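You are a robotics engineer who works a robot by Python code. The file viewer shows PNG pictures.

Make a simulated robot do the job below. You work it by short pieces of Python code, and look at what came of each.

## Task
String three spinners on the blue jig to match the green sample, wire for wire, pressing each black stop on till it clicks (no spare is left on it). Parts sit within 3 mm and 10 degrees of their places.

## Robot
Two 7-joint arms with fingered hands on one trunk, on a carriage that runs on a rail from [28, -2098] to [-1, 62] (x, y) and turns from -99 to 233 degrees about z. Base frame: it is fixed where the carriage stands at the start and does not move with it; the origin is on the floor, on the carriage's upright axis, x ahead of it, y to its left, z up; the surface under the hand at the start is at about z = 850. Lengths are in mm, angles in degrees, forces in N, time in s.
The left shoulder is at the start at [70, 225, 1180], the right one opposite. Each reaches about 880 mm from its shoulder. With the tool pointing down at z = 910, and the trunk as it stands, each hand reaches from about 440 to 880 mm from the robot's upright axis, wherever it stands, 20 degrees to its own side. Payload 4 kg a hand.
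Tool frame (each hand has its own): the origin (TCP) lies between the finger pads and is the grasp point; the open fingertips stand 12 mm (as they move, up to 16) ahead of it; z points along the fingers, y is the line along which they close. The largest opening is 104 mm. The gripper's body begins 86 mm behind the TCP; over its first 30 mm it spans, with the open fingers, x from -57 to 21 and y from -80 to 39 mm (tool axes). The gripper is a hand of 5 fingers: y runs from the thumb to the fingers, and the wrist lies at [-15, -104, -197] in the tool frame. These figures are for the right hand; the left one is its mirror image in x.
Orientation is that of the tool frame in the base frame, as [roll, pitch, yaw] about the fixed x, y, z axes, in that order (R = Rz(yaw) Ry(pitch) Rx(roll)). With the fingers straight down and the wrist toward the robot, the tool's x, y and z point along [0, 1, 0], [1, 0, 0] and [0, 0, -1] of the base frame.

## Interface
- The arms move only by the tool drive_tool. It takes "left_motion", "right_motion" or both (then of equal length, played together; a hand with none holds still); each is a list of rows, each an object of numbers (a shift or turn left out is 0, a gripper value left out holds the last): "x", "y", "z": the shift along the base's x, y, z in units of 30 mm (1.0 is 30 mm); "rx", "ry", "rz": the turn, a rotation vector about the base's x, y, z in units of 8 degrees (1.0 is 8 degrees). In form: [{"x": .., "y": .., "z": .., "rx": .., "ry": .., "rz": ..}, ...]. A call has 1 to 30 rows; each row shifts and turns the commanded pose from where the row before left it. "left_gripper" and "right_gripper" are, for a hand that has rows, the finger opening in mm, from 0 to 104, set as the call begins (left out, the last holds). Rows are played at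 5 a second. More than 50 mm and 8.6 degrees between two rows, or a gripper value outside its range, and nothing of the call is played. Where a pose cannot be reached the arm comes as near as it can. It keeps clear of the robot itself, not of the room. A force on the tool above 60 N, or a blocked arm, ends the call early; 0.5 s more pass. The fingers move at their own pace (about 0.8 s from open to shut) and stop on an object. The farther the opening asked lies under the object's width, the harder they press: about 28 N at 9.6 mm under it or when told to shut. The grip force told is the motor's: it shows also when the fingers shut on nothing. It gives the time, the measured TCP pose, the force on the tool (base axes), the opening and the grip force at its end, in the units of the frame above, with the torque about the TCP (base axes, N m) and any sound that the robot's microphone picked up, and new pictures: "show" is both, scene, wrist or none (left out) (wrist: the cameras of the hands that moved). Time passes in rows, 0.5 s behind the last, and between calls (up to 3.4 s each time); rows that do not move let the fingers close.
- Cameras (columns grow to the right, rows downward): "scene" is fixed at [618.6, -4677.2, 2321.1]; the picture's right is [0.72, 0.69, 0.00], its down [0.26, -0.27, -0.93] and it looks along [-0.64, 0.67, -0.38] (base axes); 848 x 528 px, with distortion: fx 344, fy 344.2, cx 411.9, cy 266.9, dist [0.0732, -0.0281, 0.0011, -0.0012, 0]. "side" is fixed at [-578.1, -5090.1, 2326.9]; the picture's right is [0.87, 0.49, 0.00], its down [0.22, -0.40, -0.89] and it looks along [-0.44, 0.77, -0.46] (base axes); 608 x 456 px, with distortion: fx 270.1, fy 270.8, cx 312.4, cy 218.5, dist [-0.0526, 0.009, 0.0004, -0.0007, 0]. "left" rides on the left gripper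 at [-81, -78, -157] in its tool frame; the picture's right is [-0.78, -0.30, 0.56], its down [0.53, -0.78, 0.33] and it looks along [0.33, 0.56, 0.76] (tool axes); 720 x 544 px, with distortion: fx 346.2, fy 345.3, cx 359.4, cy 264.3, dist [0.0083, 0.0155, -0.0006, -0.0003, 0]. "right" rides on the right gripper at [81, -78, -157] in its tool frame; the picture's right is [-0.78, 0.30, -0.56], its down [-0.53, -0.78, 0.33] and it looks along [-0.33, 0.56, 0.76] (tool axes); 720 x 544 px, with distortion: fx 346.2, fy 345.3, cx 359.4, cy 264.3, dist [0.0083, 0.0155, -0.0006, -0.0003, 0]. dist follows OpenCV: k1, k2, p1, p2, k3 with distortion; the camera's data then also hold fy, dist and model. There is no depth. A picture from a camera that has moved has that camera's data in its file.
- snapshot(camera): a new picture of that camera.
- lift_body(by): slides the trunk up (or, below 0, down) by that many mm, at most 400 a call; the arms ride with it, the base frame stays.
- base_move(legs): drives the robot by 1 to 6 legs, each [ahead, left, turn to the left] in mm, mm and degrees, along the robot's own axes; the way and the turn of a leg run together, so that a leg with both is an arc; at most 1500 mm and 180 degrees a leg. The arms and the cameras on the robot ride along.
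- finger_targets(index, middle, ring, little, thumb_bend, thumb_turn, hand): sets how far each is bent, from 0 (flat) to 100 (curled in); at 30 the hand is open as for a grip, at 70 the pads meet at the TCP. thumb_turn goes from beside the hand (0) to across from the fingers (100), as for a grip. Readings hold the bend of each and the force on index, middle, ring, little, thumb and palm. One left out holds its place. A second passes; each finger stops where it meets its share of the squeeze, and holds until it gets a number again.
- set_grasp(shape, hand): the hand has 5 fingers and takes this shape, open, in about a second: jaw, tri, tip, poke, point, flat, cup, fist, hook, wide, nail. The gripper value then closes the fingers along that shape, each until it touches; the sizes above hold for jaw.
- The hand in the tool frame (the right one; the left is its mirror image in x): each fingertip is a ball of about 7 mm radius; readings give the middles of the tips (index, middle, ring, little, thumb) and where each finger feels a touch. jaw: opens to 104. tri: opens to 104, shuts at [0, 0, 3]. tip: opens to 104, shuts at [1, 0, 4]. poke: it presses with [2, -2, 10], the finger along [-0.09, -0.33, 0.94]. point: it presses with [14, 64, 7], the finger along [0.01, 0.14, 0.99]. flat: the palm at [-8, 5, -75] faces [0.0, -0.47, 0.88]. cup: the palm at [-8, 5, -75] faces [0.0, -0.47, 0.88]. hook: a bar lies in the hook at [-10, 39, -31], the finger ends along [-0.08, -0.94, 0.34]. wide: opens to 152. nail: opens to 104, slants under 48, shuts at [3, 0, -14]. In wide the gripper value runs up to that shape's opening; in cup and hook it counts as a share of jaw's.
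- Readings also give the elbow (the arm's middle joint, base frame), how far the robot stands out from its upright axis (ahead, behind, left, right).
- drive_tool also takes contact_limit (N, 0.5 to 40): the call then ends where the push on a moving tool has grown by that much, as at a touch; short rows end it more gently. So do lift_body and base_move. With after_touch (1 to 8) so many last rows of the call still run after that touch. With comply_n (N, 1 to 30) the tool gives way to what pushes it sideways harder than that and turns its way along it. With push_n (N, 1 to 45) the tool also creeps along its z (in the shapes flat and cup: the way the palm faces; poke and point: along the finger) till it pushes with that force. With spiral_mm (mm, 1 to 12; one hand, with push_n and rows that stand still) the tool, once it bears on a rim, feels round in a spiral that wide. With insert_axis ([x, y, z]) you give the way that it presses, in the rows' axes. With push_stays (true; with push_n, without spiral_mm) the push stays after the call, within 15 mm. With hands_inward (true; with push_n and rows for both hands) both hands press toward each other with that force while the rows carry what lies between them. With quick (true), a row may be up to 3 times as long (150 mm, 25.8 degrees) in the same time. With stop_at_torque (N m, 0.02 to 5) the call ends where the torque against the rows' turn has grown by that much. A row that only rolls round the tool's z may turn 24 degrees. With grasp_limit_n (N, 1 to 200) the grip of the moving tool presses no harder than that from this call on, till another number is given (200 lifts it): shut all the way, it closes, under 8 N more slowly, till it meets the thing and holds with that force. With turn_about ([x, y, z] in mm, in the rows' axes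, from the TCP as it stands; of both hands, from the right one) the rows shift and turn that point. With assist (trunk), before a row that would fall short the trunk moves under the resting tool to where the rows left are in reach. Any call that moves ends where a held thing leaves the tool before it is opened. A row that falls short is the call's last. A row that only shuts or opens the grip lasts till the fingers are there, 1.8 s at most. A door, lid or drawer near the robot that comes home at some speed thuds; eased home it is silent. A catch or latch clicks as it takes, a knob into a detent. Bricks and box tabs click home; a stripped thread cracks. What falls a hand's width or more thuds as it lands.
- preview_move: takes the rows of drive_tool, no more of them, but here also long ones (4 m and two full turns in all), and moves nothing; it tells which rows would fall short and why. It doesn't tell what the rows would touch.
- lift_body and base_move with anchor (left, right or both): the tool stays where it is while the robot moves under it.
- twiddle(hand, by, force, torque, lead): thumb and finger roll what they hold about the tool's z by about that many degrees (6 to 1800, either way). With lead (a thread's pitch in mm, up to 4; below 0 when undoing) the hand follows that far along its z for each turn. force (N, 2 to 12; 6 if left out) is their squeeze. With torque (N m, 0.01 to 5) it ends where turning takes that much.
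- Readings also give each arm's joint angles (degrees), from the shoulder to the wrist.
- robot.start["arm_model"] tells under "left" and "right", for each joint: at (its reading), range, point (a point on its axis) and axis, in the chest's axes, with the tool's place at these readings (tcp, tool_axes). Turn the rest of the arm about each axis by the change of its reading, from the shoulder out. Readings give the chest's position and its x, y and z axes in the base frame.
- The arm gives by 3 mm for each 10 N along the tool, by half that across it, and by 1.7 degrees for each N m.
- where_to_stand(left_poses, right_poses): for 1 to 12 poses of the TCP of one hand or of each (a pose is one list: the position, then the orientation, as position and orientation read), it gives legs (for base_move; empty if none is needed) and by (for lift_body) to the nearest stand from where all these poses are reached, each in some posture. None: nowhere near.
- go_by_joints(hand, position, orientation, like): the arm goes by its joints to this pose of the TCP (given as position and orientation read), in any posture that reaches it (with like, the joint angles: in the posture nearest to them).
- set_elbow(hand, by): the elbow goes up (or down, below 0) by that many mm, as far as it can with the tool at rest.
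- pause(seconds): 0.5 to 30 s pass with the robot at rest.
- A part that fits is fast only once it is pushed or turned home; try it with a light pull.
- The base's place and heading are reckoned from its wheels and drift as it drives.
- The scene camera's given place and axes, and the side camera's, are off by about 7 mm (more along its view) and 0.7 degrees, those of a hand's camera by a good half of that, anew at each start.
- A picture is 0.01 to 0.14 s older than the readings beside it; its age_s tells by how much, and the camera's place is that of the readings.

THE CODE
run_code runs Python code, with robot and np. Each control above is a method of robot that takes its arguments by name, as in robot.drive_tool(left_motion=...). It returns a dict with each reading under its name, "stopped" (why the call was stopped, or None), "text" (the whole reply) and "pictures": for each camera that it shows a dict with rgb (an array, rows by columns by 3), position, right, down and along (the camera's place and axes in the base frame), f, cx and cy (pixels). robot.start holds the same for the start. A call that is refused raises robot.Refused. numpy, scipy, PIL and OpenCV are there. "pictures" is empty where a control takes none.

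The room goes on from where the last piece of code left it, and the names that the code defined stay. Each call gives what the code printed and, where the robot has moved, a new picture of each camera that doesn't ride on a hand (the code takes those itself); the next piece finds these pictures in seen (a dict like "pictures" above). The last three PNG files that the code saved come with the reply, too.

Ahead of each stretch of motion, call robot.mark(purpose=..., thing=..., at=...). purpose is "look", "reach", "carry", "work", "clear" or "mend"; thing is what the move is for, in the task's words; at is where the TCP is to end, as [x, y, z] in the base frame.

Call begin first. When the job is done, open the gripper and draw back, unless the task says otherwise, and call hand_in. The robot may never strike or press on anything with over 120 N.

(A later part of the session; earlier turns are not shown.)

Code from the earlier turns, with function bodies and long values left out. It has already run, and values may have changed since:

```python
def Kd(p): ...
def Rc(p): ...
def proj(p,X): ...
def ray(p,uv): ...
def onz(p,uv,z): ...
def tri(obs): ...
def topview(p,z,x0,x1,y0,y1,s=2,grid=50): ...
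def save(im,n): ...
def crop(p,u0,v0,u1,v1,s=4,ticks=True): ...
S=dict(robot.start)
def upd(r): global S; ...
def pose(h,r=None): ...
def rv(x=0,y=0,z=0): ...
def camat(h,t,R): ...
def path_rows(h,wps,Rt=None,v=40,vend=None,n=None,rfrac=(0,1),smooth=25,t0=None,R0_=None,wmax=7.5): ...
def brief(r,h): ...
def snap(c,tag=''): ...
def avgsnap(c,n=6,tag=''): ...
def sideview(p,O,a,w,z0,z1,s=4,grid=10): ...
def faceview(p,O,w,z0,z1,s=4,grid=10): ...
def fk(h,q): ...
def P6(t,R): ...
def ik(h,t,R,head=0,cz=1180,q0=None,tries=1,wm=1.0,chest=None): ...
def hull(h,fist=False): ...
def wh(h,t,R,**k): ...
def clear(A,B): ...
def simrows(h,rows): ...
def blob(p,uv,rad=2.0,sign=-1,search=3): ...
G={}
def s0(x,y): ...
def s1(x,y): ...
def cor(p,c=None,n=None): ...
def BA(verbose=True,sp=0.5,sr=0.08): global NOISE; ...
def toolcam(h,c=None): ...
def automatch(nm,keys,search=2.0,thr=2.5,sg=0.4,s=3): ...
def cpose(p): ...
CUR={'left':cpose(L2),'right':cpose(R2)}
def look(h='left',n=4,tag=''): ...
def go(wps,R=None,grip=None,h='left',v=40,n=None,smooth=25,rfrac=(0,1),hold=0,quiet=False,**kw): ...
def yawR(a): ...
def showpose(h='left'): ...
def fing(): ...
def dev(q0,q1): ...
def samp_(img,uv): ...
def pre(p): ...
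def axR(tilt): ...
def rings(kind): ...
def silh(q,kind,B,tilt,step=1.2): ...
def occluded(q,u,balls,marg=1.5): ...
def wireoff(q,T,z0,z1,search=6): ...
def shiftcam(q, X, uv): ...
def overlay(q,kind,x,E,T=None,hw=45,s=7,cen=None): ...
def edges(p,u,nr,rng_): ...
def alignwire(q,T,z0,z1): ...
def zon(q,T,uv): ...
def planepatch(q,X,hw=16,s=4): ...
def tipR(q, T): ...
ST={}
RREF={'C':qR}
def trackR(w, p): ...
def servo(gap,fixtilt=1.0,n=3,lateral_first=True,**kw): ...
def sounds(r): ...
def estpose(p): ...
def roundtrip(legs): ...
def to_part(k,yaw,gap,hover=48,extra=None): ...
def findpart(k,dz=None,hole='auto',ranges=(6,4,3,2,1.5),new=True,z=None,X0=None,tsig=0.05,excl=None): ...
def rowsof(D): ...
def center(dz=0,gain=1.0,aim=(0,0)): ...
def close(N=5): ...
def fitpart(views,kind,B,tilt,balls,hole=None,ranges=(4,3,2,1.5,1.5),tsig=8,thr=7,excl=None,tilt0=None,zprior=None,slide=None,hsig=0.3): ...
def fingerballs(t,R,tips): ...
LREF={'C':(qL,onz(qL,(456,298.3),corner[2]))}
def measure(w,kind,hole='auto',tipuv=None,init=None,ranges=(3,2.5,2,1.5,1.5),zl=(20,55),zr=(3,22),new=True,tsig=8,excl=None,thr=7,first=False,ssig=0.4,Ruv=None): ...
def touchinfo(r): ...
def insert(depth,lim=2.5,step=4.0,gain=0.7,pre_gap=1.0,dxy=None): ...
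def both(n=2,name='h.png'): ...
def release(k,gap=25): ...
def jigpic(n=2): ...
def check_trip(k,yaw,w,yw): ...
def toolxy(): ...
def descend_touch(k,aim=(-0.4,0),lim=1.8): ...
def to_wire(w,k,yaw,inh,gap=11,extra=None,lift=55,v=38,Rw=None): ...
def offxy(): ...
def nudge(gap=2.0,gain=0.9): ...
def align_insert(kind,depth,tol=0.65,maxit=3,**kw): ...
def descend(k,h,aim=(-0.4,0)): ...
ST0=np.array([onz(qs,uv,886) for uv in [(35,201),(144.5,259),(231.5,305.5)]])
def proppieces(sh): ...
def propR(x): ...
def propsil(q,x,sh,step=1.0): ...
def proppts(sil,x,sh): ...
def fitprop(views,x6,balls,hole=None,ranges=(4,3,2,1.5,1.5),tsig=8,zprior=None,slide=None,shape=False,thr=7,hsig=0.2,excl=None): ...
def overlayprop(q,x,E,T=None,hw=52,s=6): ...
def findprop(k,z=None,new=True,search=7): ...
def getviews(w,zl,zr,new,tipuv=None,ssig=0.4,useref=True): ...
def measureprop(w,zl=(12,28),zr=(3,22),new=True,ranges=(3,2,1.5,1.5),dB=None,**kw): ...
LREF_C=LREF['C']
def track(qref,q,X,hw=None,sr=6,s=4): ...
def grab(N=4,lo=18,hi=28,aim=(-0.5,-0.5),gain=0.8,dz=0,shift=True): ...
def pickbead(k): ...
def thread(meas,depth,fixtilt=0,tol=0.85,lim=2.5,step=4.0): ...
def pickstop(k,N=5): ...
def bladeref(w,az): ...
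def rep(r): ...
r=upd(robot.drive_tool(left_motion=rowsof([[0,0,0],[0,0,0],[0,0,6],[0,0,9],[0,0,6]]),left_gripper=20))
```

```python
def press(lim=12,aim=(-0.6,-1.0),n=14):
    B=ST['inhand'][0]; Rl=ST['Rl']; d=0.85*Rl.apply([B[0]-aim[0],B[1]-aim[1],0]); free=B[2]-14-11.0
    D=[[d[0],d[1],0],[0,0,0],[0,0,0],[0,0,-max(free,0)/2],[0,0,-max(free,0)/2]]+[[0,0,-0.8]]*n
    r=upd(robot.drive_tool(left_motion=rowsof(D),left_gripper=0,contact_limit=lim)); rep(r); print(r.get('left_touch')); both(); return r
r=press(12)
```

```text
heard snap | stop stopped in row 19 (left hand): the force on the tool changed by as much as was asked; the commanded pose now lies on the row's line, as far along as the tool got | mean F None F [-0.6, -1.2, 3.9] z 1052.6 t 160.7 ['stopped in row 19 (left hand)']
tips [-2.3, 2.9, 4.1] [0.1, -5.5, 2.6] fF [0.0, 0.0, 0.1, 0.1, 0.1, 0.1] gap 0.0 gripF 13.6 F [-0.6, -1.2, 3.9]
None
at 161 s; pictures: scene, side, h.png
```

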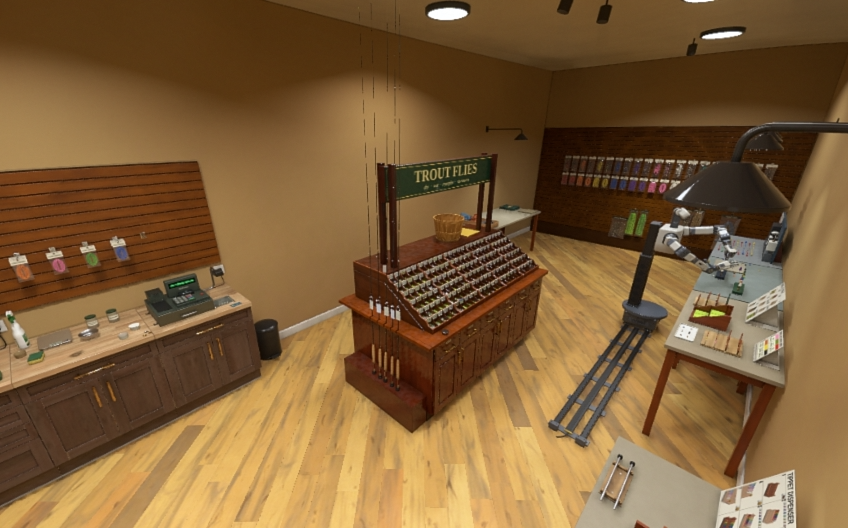

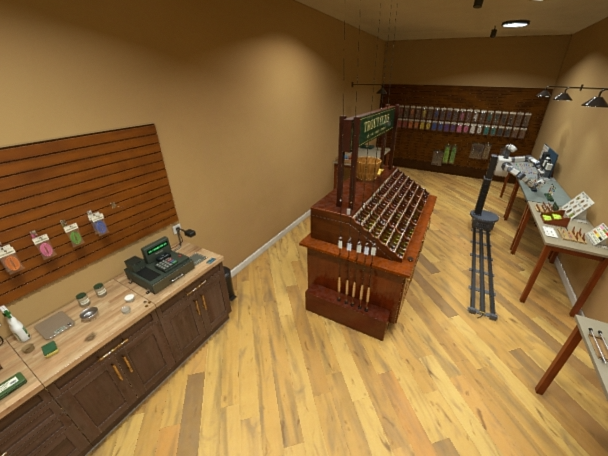

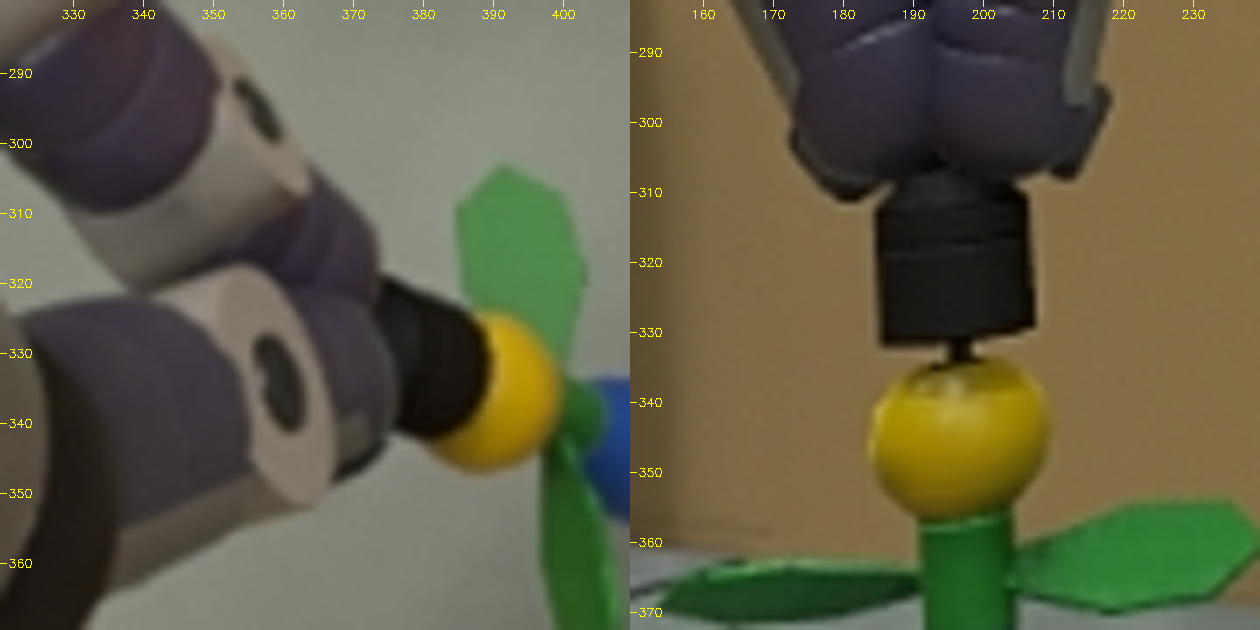

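```python
p=look('right',6); q=cor(p)
Ts=ST0[1]; a=faceview(q,Ts,16,1005,1050,12,5); b=faceview(q,G['tipC'],16,1005,1050,12,5)
save(np.hstack([a,b]),'s.png')
def pulltest(w):
    robot.mark(purpose='work',thing='black stop',at=[float(v) for v in (G['tip'+w]+[2,2,4]).round()])
    r=upd(robot.drive_tool(left_motion=rowsof([[0,0,1],[0,0,0.5],[0,0,-3],[0,0,-5],[0,0,-4],[0,0,-2.5]]),left_gripper=21,contact_limit=4)); rep(r)
    if r['stopped']: return
    r=upd(robot.drive_tool(left_motion=[dict(x=0)]*5,left_gripper=0,grasp_limit_n=7)); rep(r); p0=look('right',2)
    r=upd(robot.drive_tool(left_motion=rowsof([[0,0,1]]*3+[[0,0,0]]*2),contact_limit=4)); rep(r); p1=look('right',2)
    uv=proj(cor(p1),G['tip'+w])[0].astype(int); u0=max(0,uv[0]-35)
    save(np.hstack([crop(pp,u0,uv[1]-35,u0+70,uv[1]+35,9) for pp in(p0,p1)]),'h.png')
pulltest('C')
```

```text
heard None | stop None | mean F None F [0.4, 0.4, 0.3] z 1037.3 t 162.9 []
tips [0.2, 17.7, 3.8] [-0.3, -17.6, 3.2] fF [0.0, 0.1, 0.1, 0.0, 0.0, 0.1] gap 21.5 gripF 0.0 F [0.4, 0.4, 0.3]
heard None | stop None | mean F [0.26, 0.75, 0.28] F [-0.2, 2.1, 0.1] z 1037.2 t 164.9 []
tips [-0.8, 8.3, 3.5] [1.1, -11.9, 2.7] fF [6.0, 0.0, 0.0, 0.0, 6.7, 0.1] gap 5.9 gripF 7.2 F [-0.2, 2.1, 0.1]
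heard None | stop None | mean F [0.6, 1.1, -3.55] F [0.6, 1.3, -3.8] z 1038.0 t 166.1 []
tips [-0.8, 8.3, 3.5] [0.1, -11.7, 2.7] fF [5.7, 0.0, 0.0, 0.0, 7.0, 0.0] gap 5.4 gripF 6.6 F [0.6, 1.3, -3.8]
at 166 s; pictures: scene, side, s.png, h.png
```

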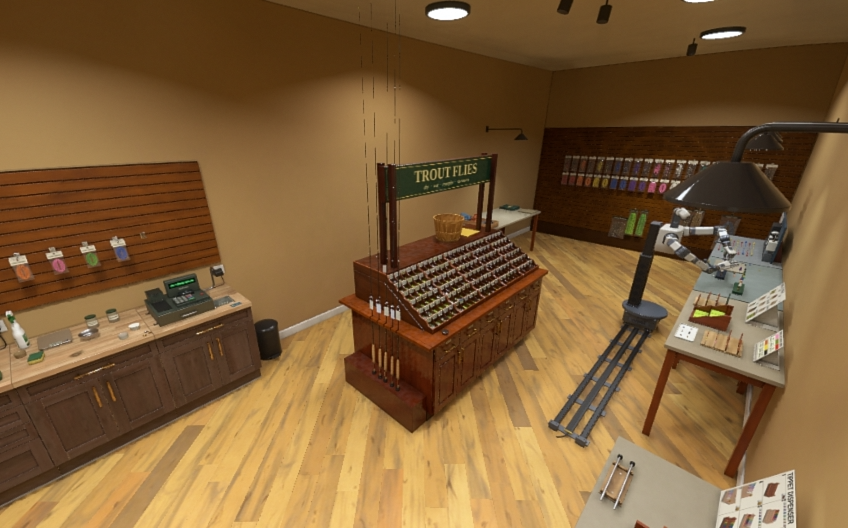

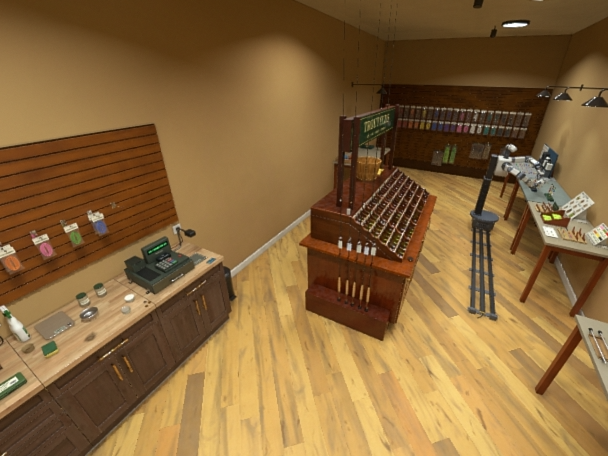

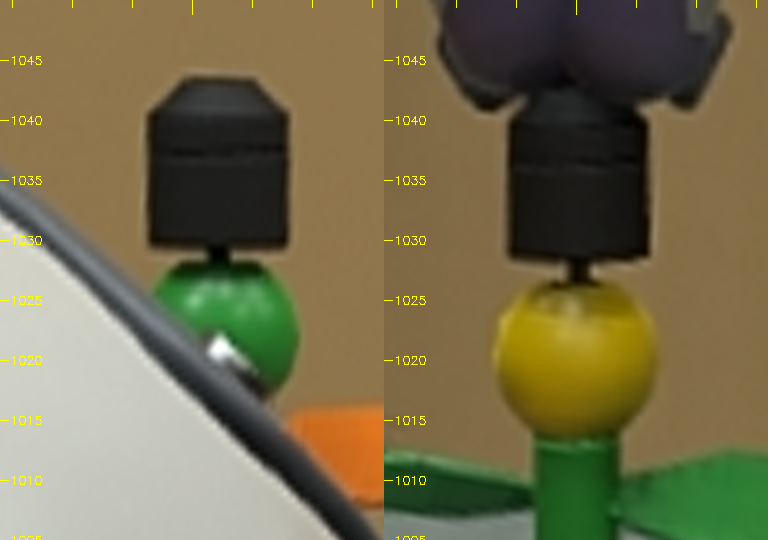

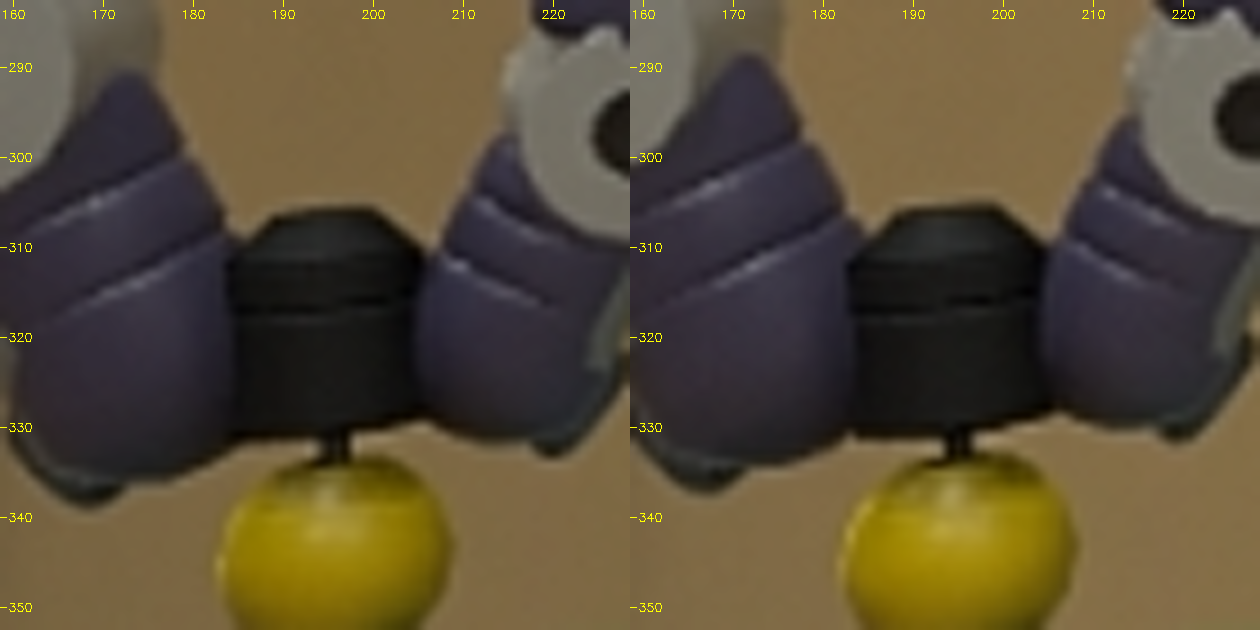

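```python
import inspect
release('stop_n',30)
p=look('left',2); CUR['left']=estpose(p); print(CUR['left'][0])
pR=look('right',4)
save(pR['rgb'],'a.png'); save(crop(pR,0,290,260,544,4),'r.png'); save(p['rgb'],'l.png')
```

```text
released ([], None) []
[ 543.08958493  -91.40437504 1039.11016625]
at 168 s; pictures: scene, side, a.png, r.png, l.png
```

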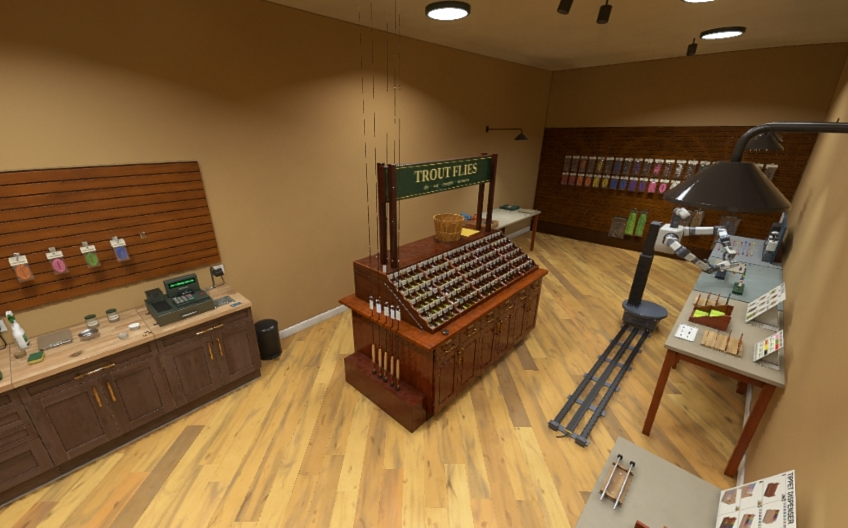

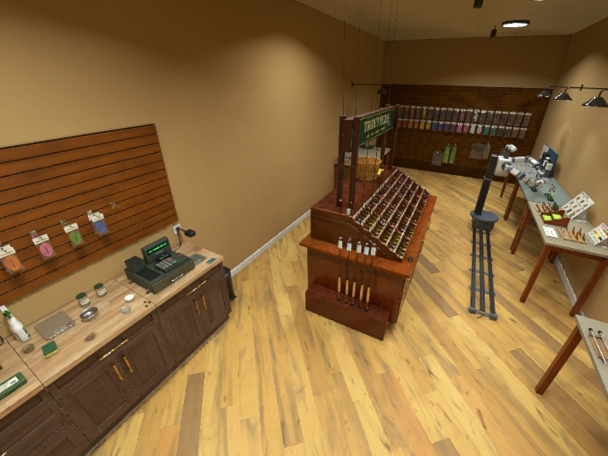

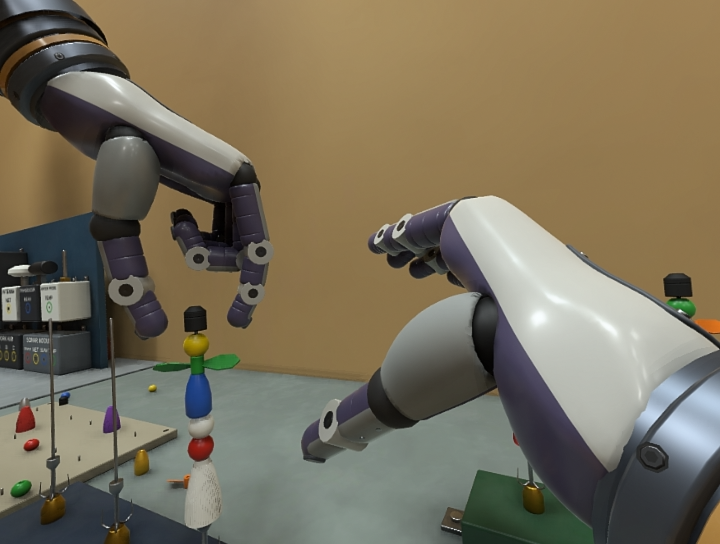

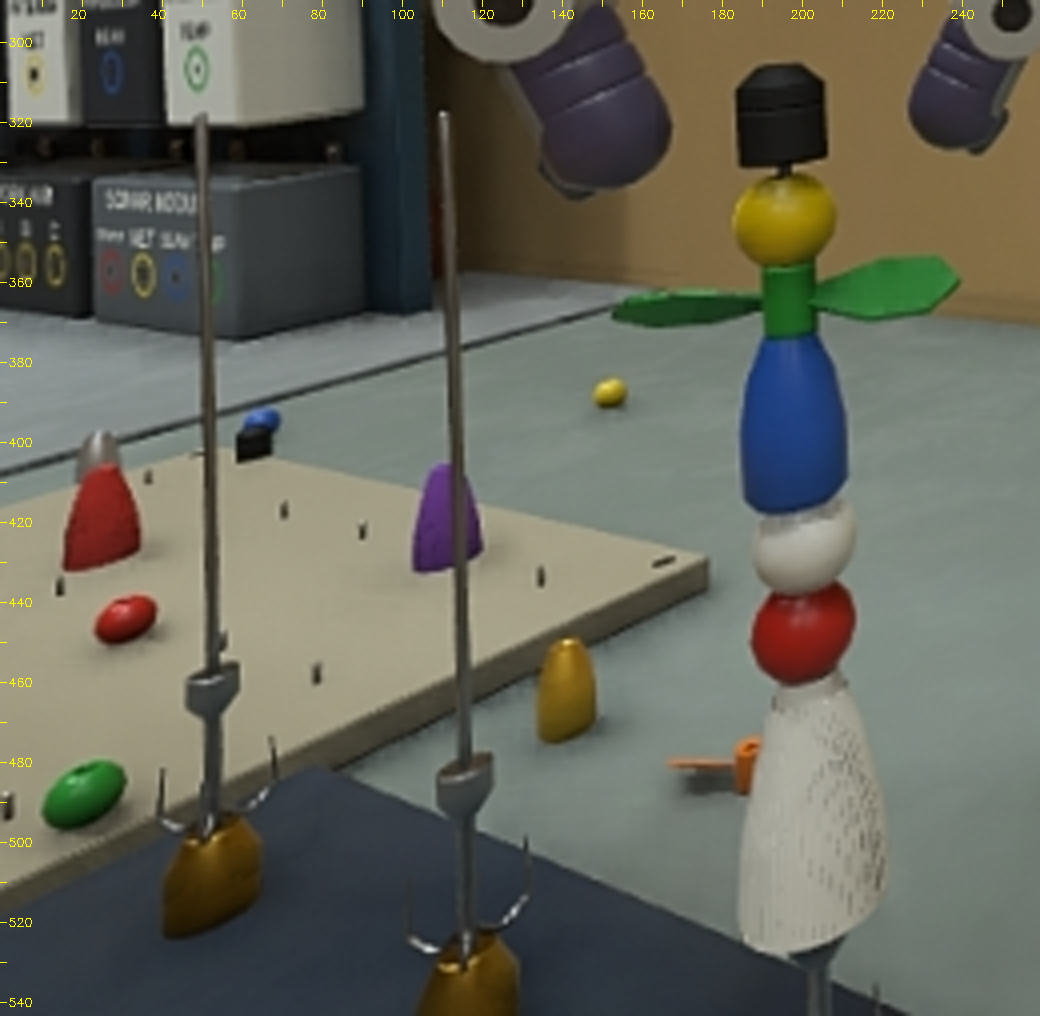

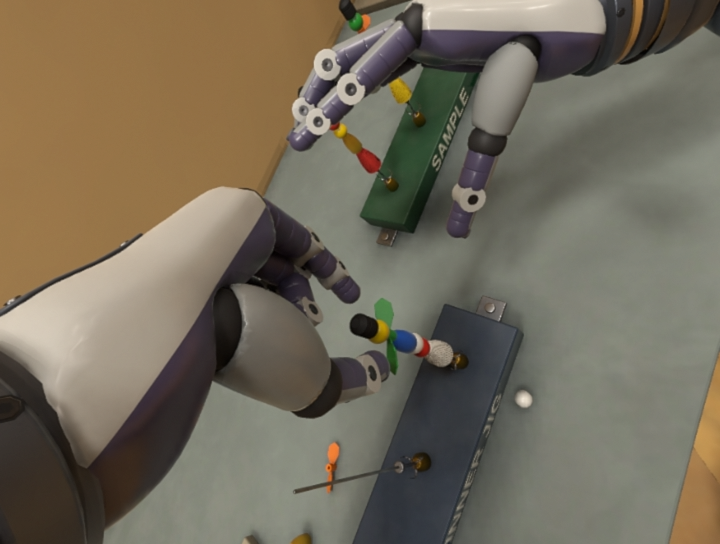

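```python
for w,px in (('B',(110.3,317.3)),('A',(49.8,317.6))):
    T=G['tip'+w]; print(w,proj(cor(pR),T)[0].round(1))
im=crop(pR,35,305,125,335,12); save(im,'a.png')
qC,d=trackR('C',pR); print('shift vs C ref',d, [proj(qC,G['tip'+w])[0].round(1) for w in 'ABC'])
for yaw in (-50,-35,-20,0): check_trip('skirt_yellow',yaw,'B',-35)
print(S['left_joint angles'],S['left_fingertips'])
```

```text
B [110.8 317.9]
A [ 50.4 317.8]
shift vs C ref [-0.01712171 -0.04564718] [array([ 49.8, 317.3]), array([110.2, 317.2]), array([194.9, 317.7])]
trip skirt_yellow -50 every row is in reach
trip skirt_yellow -35 every row is in reach
trip skirt_yellow -20 every row is in reach
trip skirt_yellow 0 every row is in reach
[100.0, 16.1, -92.5, 96.2, 73.7, -61.6, 46.3] [[0.2, 23.4, 4.0], [9.4, -5.4, -49.4], [25.0, -5.8, -56.0], [35.6, -8.4, -63.3], [0.4, -23.8, 3.7]]
at 168 s; pictures: scene, side, a.png
```

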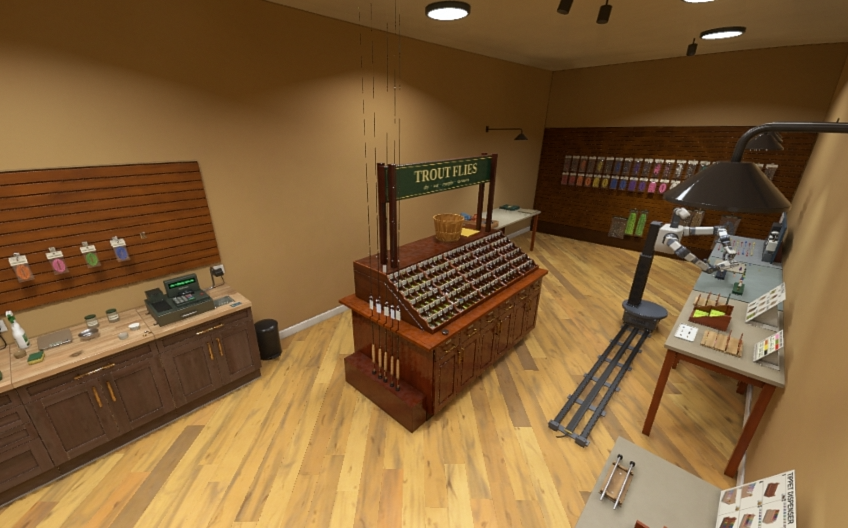

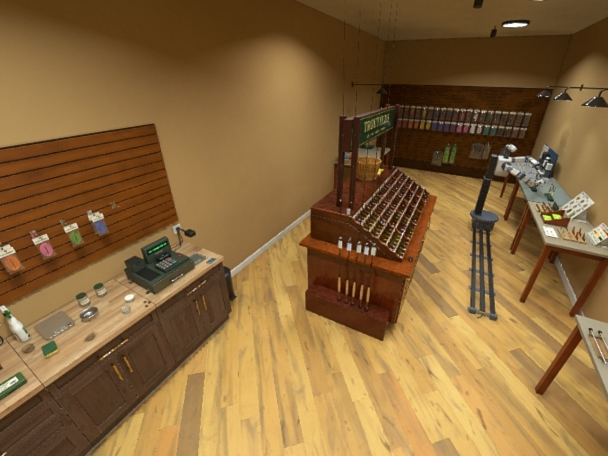

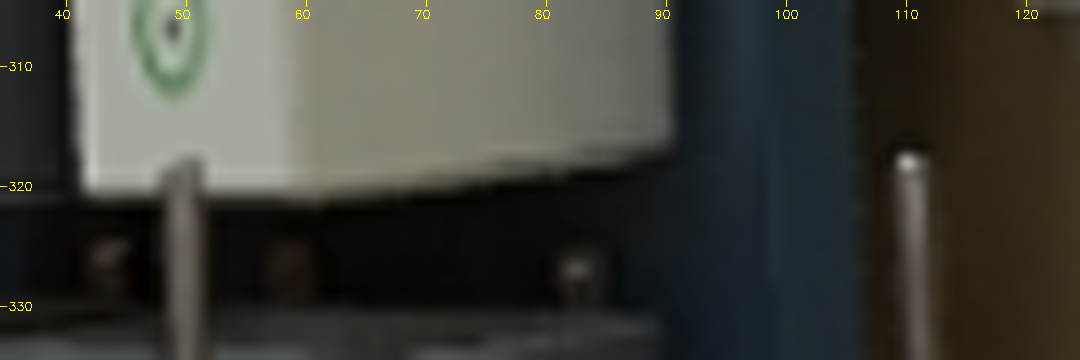

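```python
for w,px in (('B',(110.3,317.2)),('A',(49.8,317.5))):
    T=G['tip'+w]; RREF[w]=alignwire(shiftcam(cor(pR),T,px),T,T[2]-3,T[2]-22) if w=='B' else alignwire(shiftcam(cor(pR),T,px),T,T[2]-35,T[2]-60)
    print(w,proj(RREF[w],T)[0].round(2), wireoff(RREF[w],T,T[2]-40,T[2]-70,3)[0])
RPATCH=[(36,452,76,528),(178,405,222,470)]
to_part('skirt_yellow',-35,32,hover=58)
x=findpart('skirt_yellow',hole=None)
save(ST['pL']['rgb'],'l.png')
```

```text
B [110.25 317.2 ] -0.19832491516347656
A [ 49.87 317.5 ] 0.484573411669868
left t 171.8 stop None pos [399.2, 362.0, 908.1] ori [-179.9, 0.0, 55.0] F [-0.3, 0.1, 0.3] gap 28.6 gripF 0.0
[84.4, 99.1, -99.0, 126.2, 88.5, -41.2, -10.5]
skirt_yellow at [400.44 362.19 849.6 ] tilt [-0.  0.] d(prev) [2.6 1.2] tool [ 0.69  1.89 59.01] tcp [398.5 362.8 908.6] rot [ -0.1   0.  -35. ] dil 0.11 hole res None
at 172 s; pictures: scene, side, m.png, l.png
```

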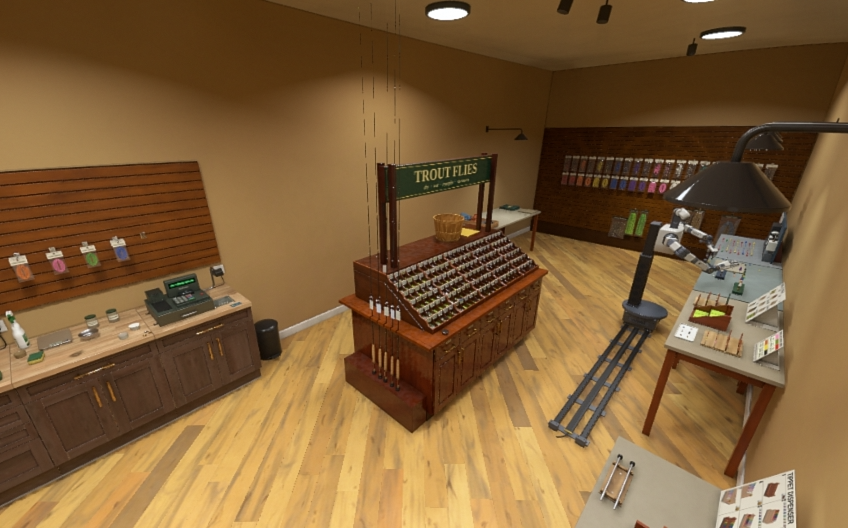

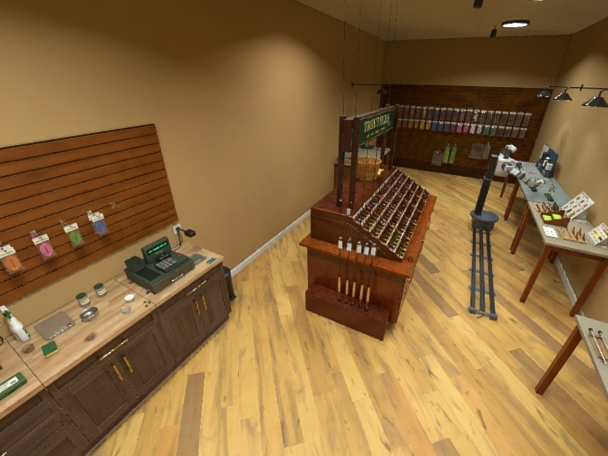

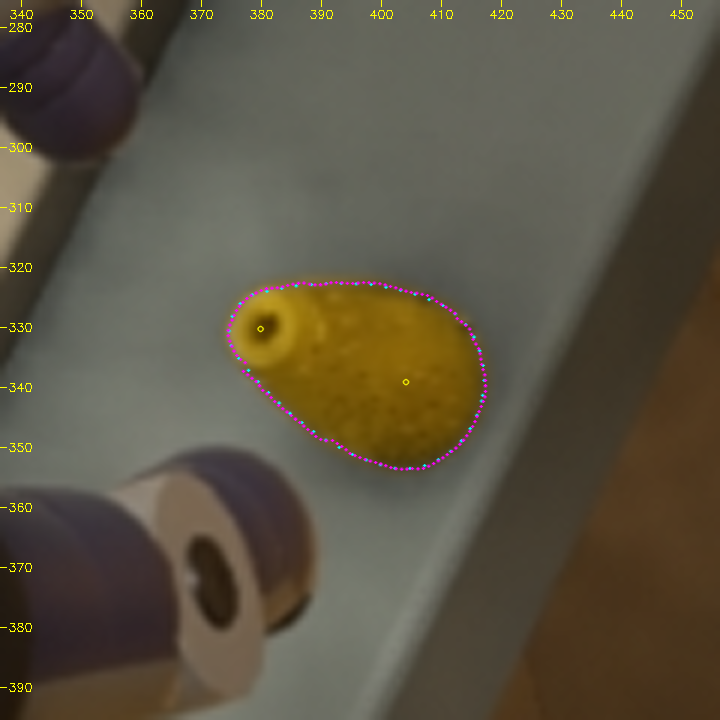

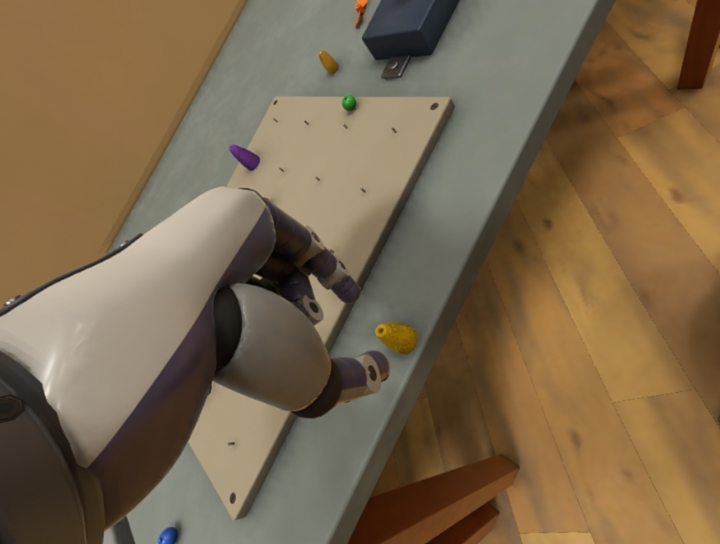

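```python
r=descend('skirt_yellow',16.0)
x=findpart('skirt_yellow',hole=None,ranges=(4,3,2,1.5))
o=toolxy(); print(o)
if not r['stopped'] and abs(o[0]+0.5)<2 and abs(o[1])<3:
    ok=grab(4,lo=24,hi=36)
```

```text
([], None) [400.8, 362.1, 867.8] None
tips [0.2, 23.4, 4.0] [0.4, -22.6, 2.6] fF [0.0, 0.1, 0.0, 0.0, 0.1, 0.0] gap 28.6 gripF 0.0 F [-0.5, -0.1, 0.1]
skirt_yellow at [400.35 362.05 849.6 ] tilt [-0. -0.] d(prev) [-0.1 -0.1] tool [ 0.14 -0.42 17.94] tcp [400.6 361.7 867.5] rot [ -0.1  -0.  -34.9] dil 0.25 hole res None
[ 0.13980553 -0.42170442 17.93767705]
tips [-1.0, 11.0, 4.1] [-0.7, -15.1, 2.6] fF [4.6, 0.1, 0.0, 0.1, 4.7, 0.1] gap 8.5 gripF 3.9 F [-0.3, 0.1, 0.3]
touch [[-0.9, 5.8, 5.0], None, None, None, [0.1, -8.5, 3.6]] t 175.7
span 26.1 mid -2.0 ok True
at 176 s; pictures: scene, side, m.png, g.png
```

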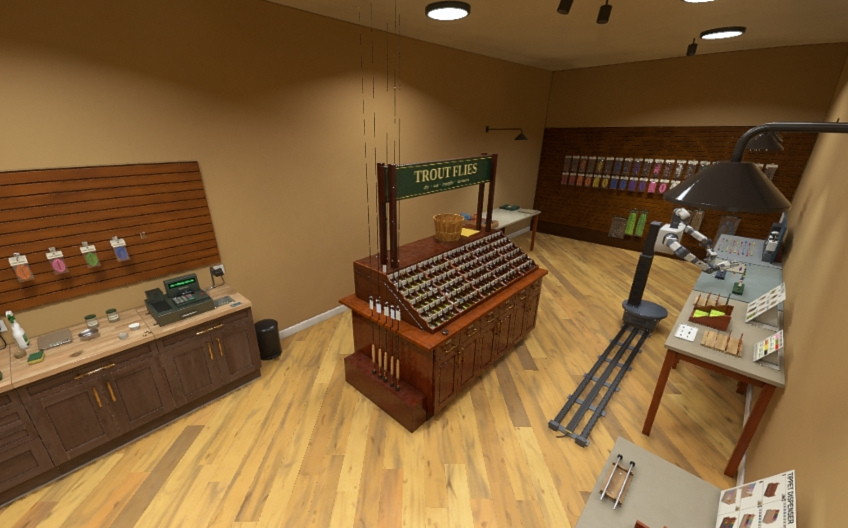

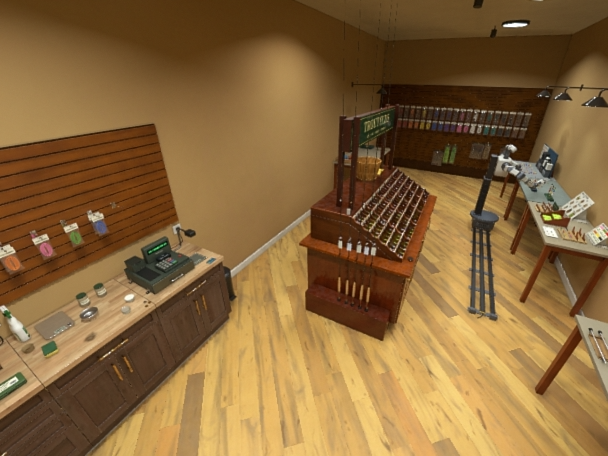

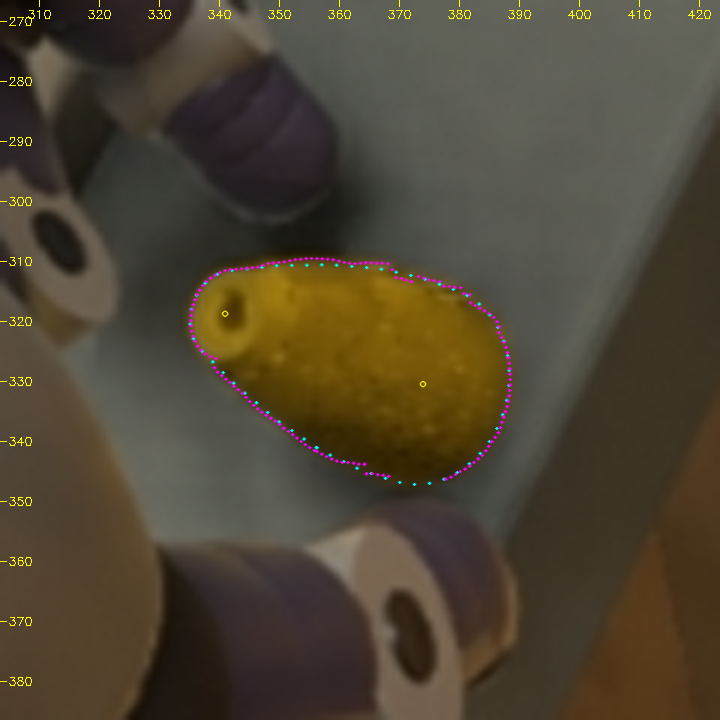

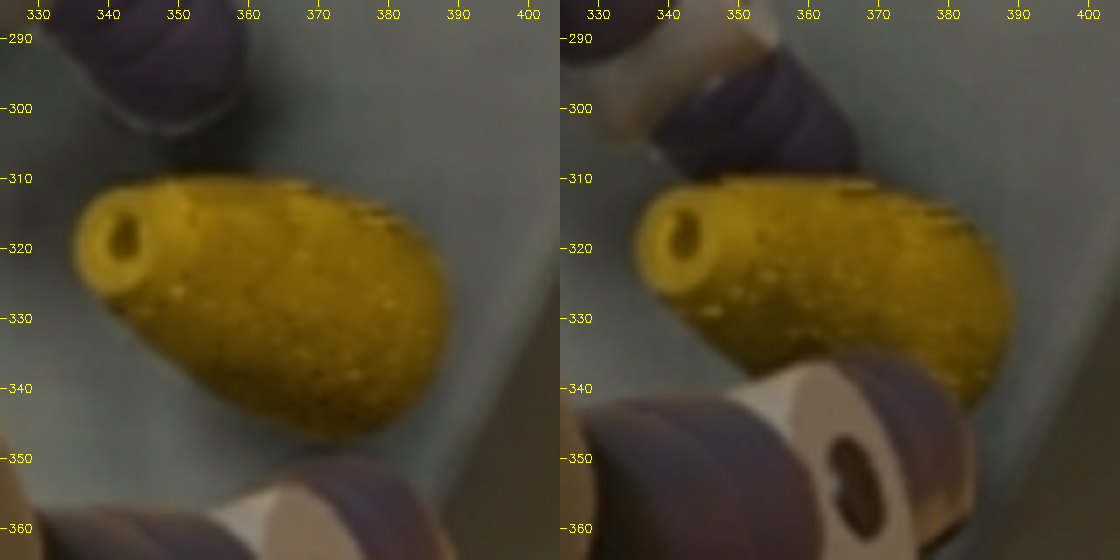

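```python
ok=to_wire('B','skirt_yellow',-35,[0,-0.6,17.7],gap=18,v=36)
ST['pL']=look(tag='mB'); ST['pR']=look('right',tag='mB')
q=cor(ST['pL']); print(proj(q,G['tipB']))
save(crop(ST['pL'],320,280,520,420,5),'l.png'); save(crop(ST['pR'],40,230,200,360,6),'r.png'); save(ST['pL']['rgb'],'a.png')
```

```text
left t 179.5 stop None pos [538.4, 0.2, 1072.5] ori [-179.9, 0.0, 55.0] F [-0.3, 0.2, 0.2] gap 8.2 gripF 4.5
{'left_touch': [[-0.8, 5.4, 5.3], None, None, None, [1.1, -9.0, 3.4]]}
[103.4, 30.0, -90.6, 106.0, 77.0, -65.5, 46.3]
tips [-1.0, 11.0, 4.1] [0.6, -13.5, 3.5] fF [4.2, 0.1, 0.0, 0.0, 4.2, 0.0] gap 8.2 gripF 4.5 F [-0.3, 0.2, 0.2]
[[390.4834766  332.15040508]]
at 180 s; pictures: scene, side, l.png, r.png, a.png
```

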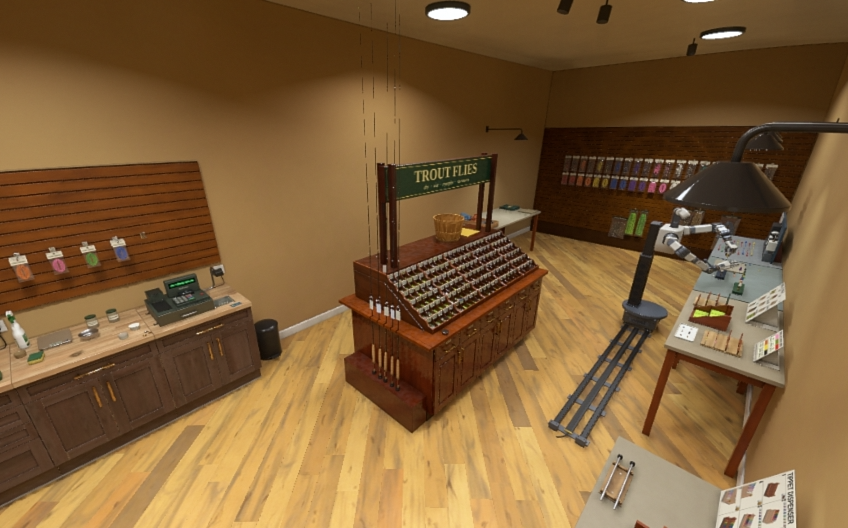

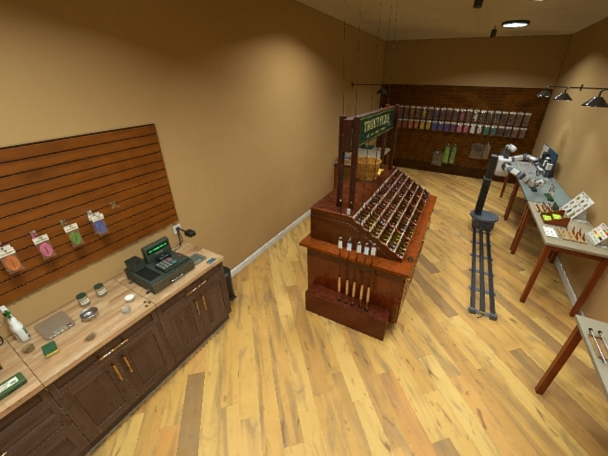

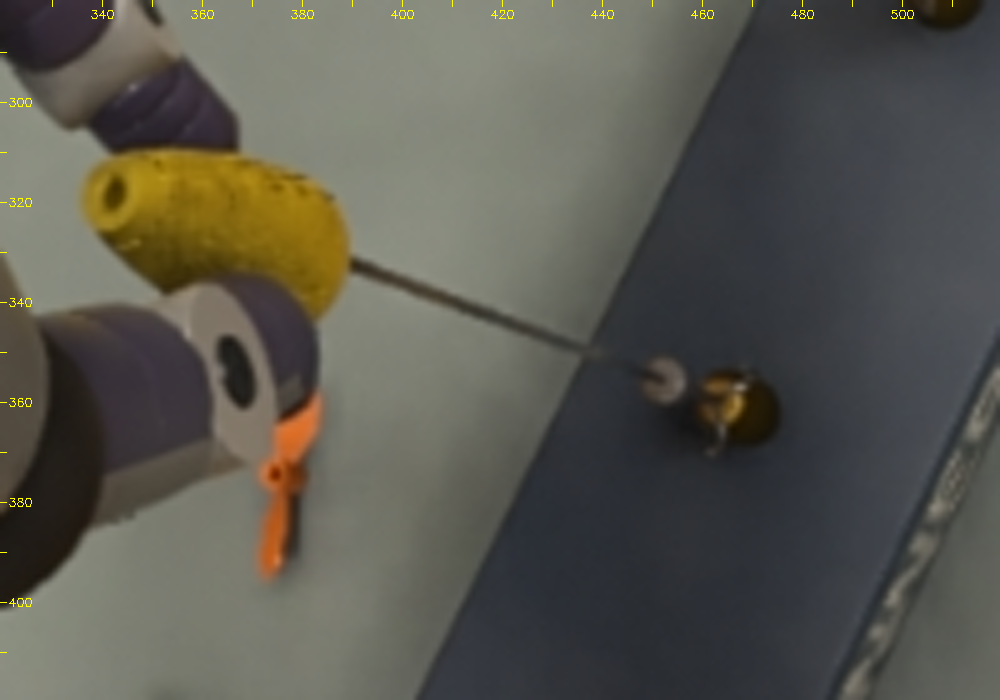

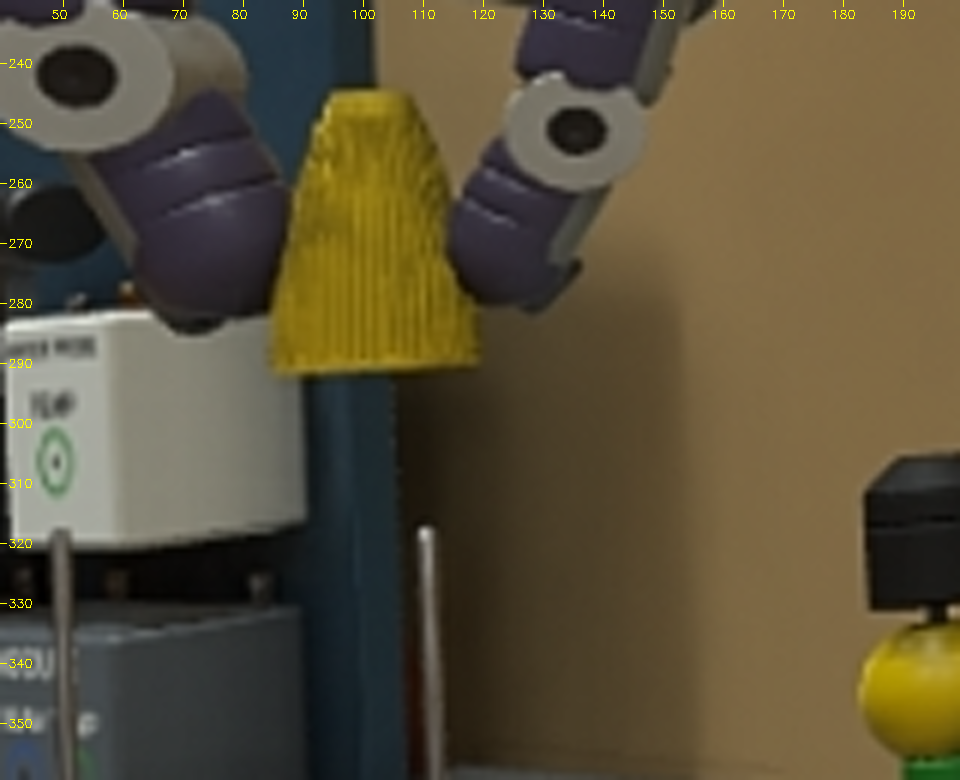

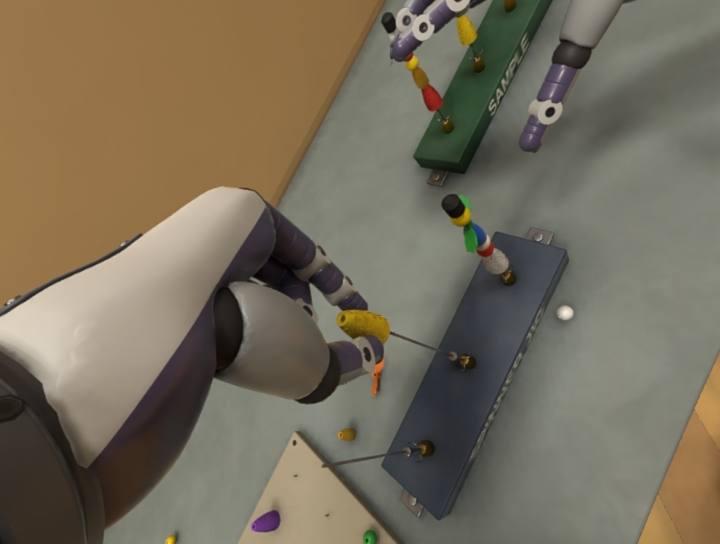

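```python
T=G['tipB']; pL=ST['pL']; pre(pL); q=cor(pL); t_,R_=estpose(pL); q['position']=t_+R_.apply(toolcam('left')['position'])
print(LREF_C[1], proj(q,LREF_C[1]), 'collar',proj(q,T-[0,0,113.5]),'tip',proj(q,T), 'tipA',proj(q,G['tipA']))
qq,sc=track(LREF_C[0],q,LREF_C[1]); print(sc,qq['position']-q['position'],proj(qq,T-[0,0,113.5]),proj(qq,T),proj(qq,G['tipA']))
save(np.hstack([crop(pL,380,320,410,350,15),crop(pL,440,342,470,372,15),crop(pL,310,450,340,480,15)]),'l.png')
```

```text
[ 574.35300599 -137.10220087  876.57039309] [[497.33759115 230.24697703]] collar [[453.6499317  355.53664967]] tip [[390.22520537 331.77163435]] tipA [[323.13051529 466.37442199]]
0.60953546 [-1.49734953 -1.65282297 -0.08773237] [[451.27545595 356.37263733]] [[387.14305706 333.03483396]] [[320.21556423 467.17075925]]
at 180 s; pictures: l.png
```

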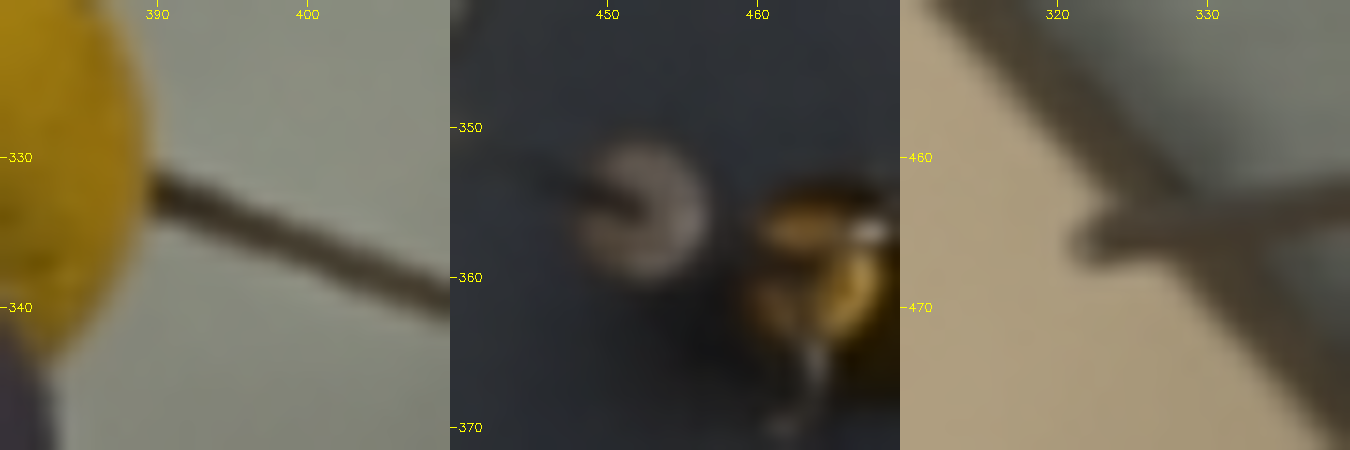

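```python
x=measure('B','skirt',hole=None,tipuv=(389.2,331.8),new=False,ranges=(8,6,4,3,2,1.5),ssig=0.6)
Xc=onz(ST['qL'],(383.5,465.5),876.6); print(Xc)
LREF['B']=(ST['qL'],Xc)
save(crop(ST['pL'],360,440,410,490,10),'l.png')
```

```text
off [-3.06  1.8  19.14] tilt [ 0.5 -0.8] sd [0.13 0.11 0.06 0.32 0.39] dil,slide [ 0.17  0.39 -0.44] inhand [-0.4 -1.2 17.4] | Rshift [-0.   -0.16] -0.1 L 0.0 0.33 hole res None
[569.43230626 131.05588606 876.6       ]
at 180 s; pictures: m.png, l.png
```

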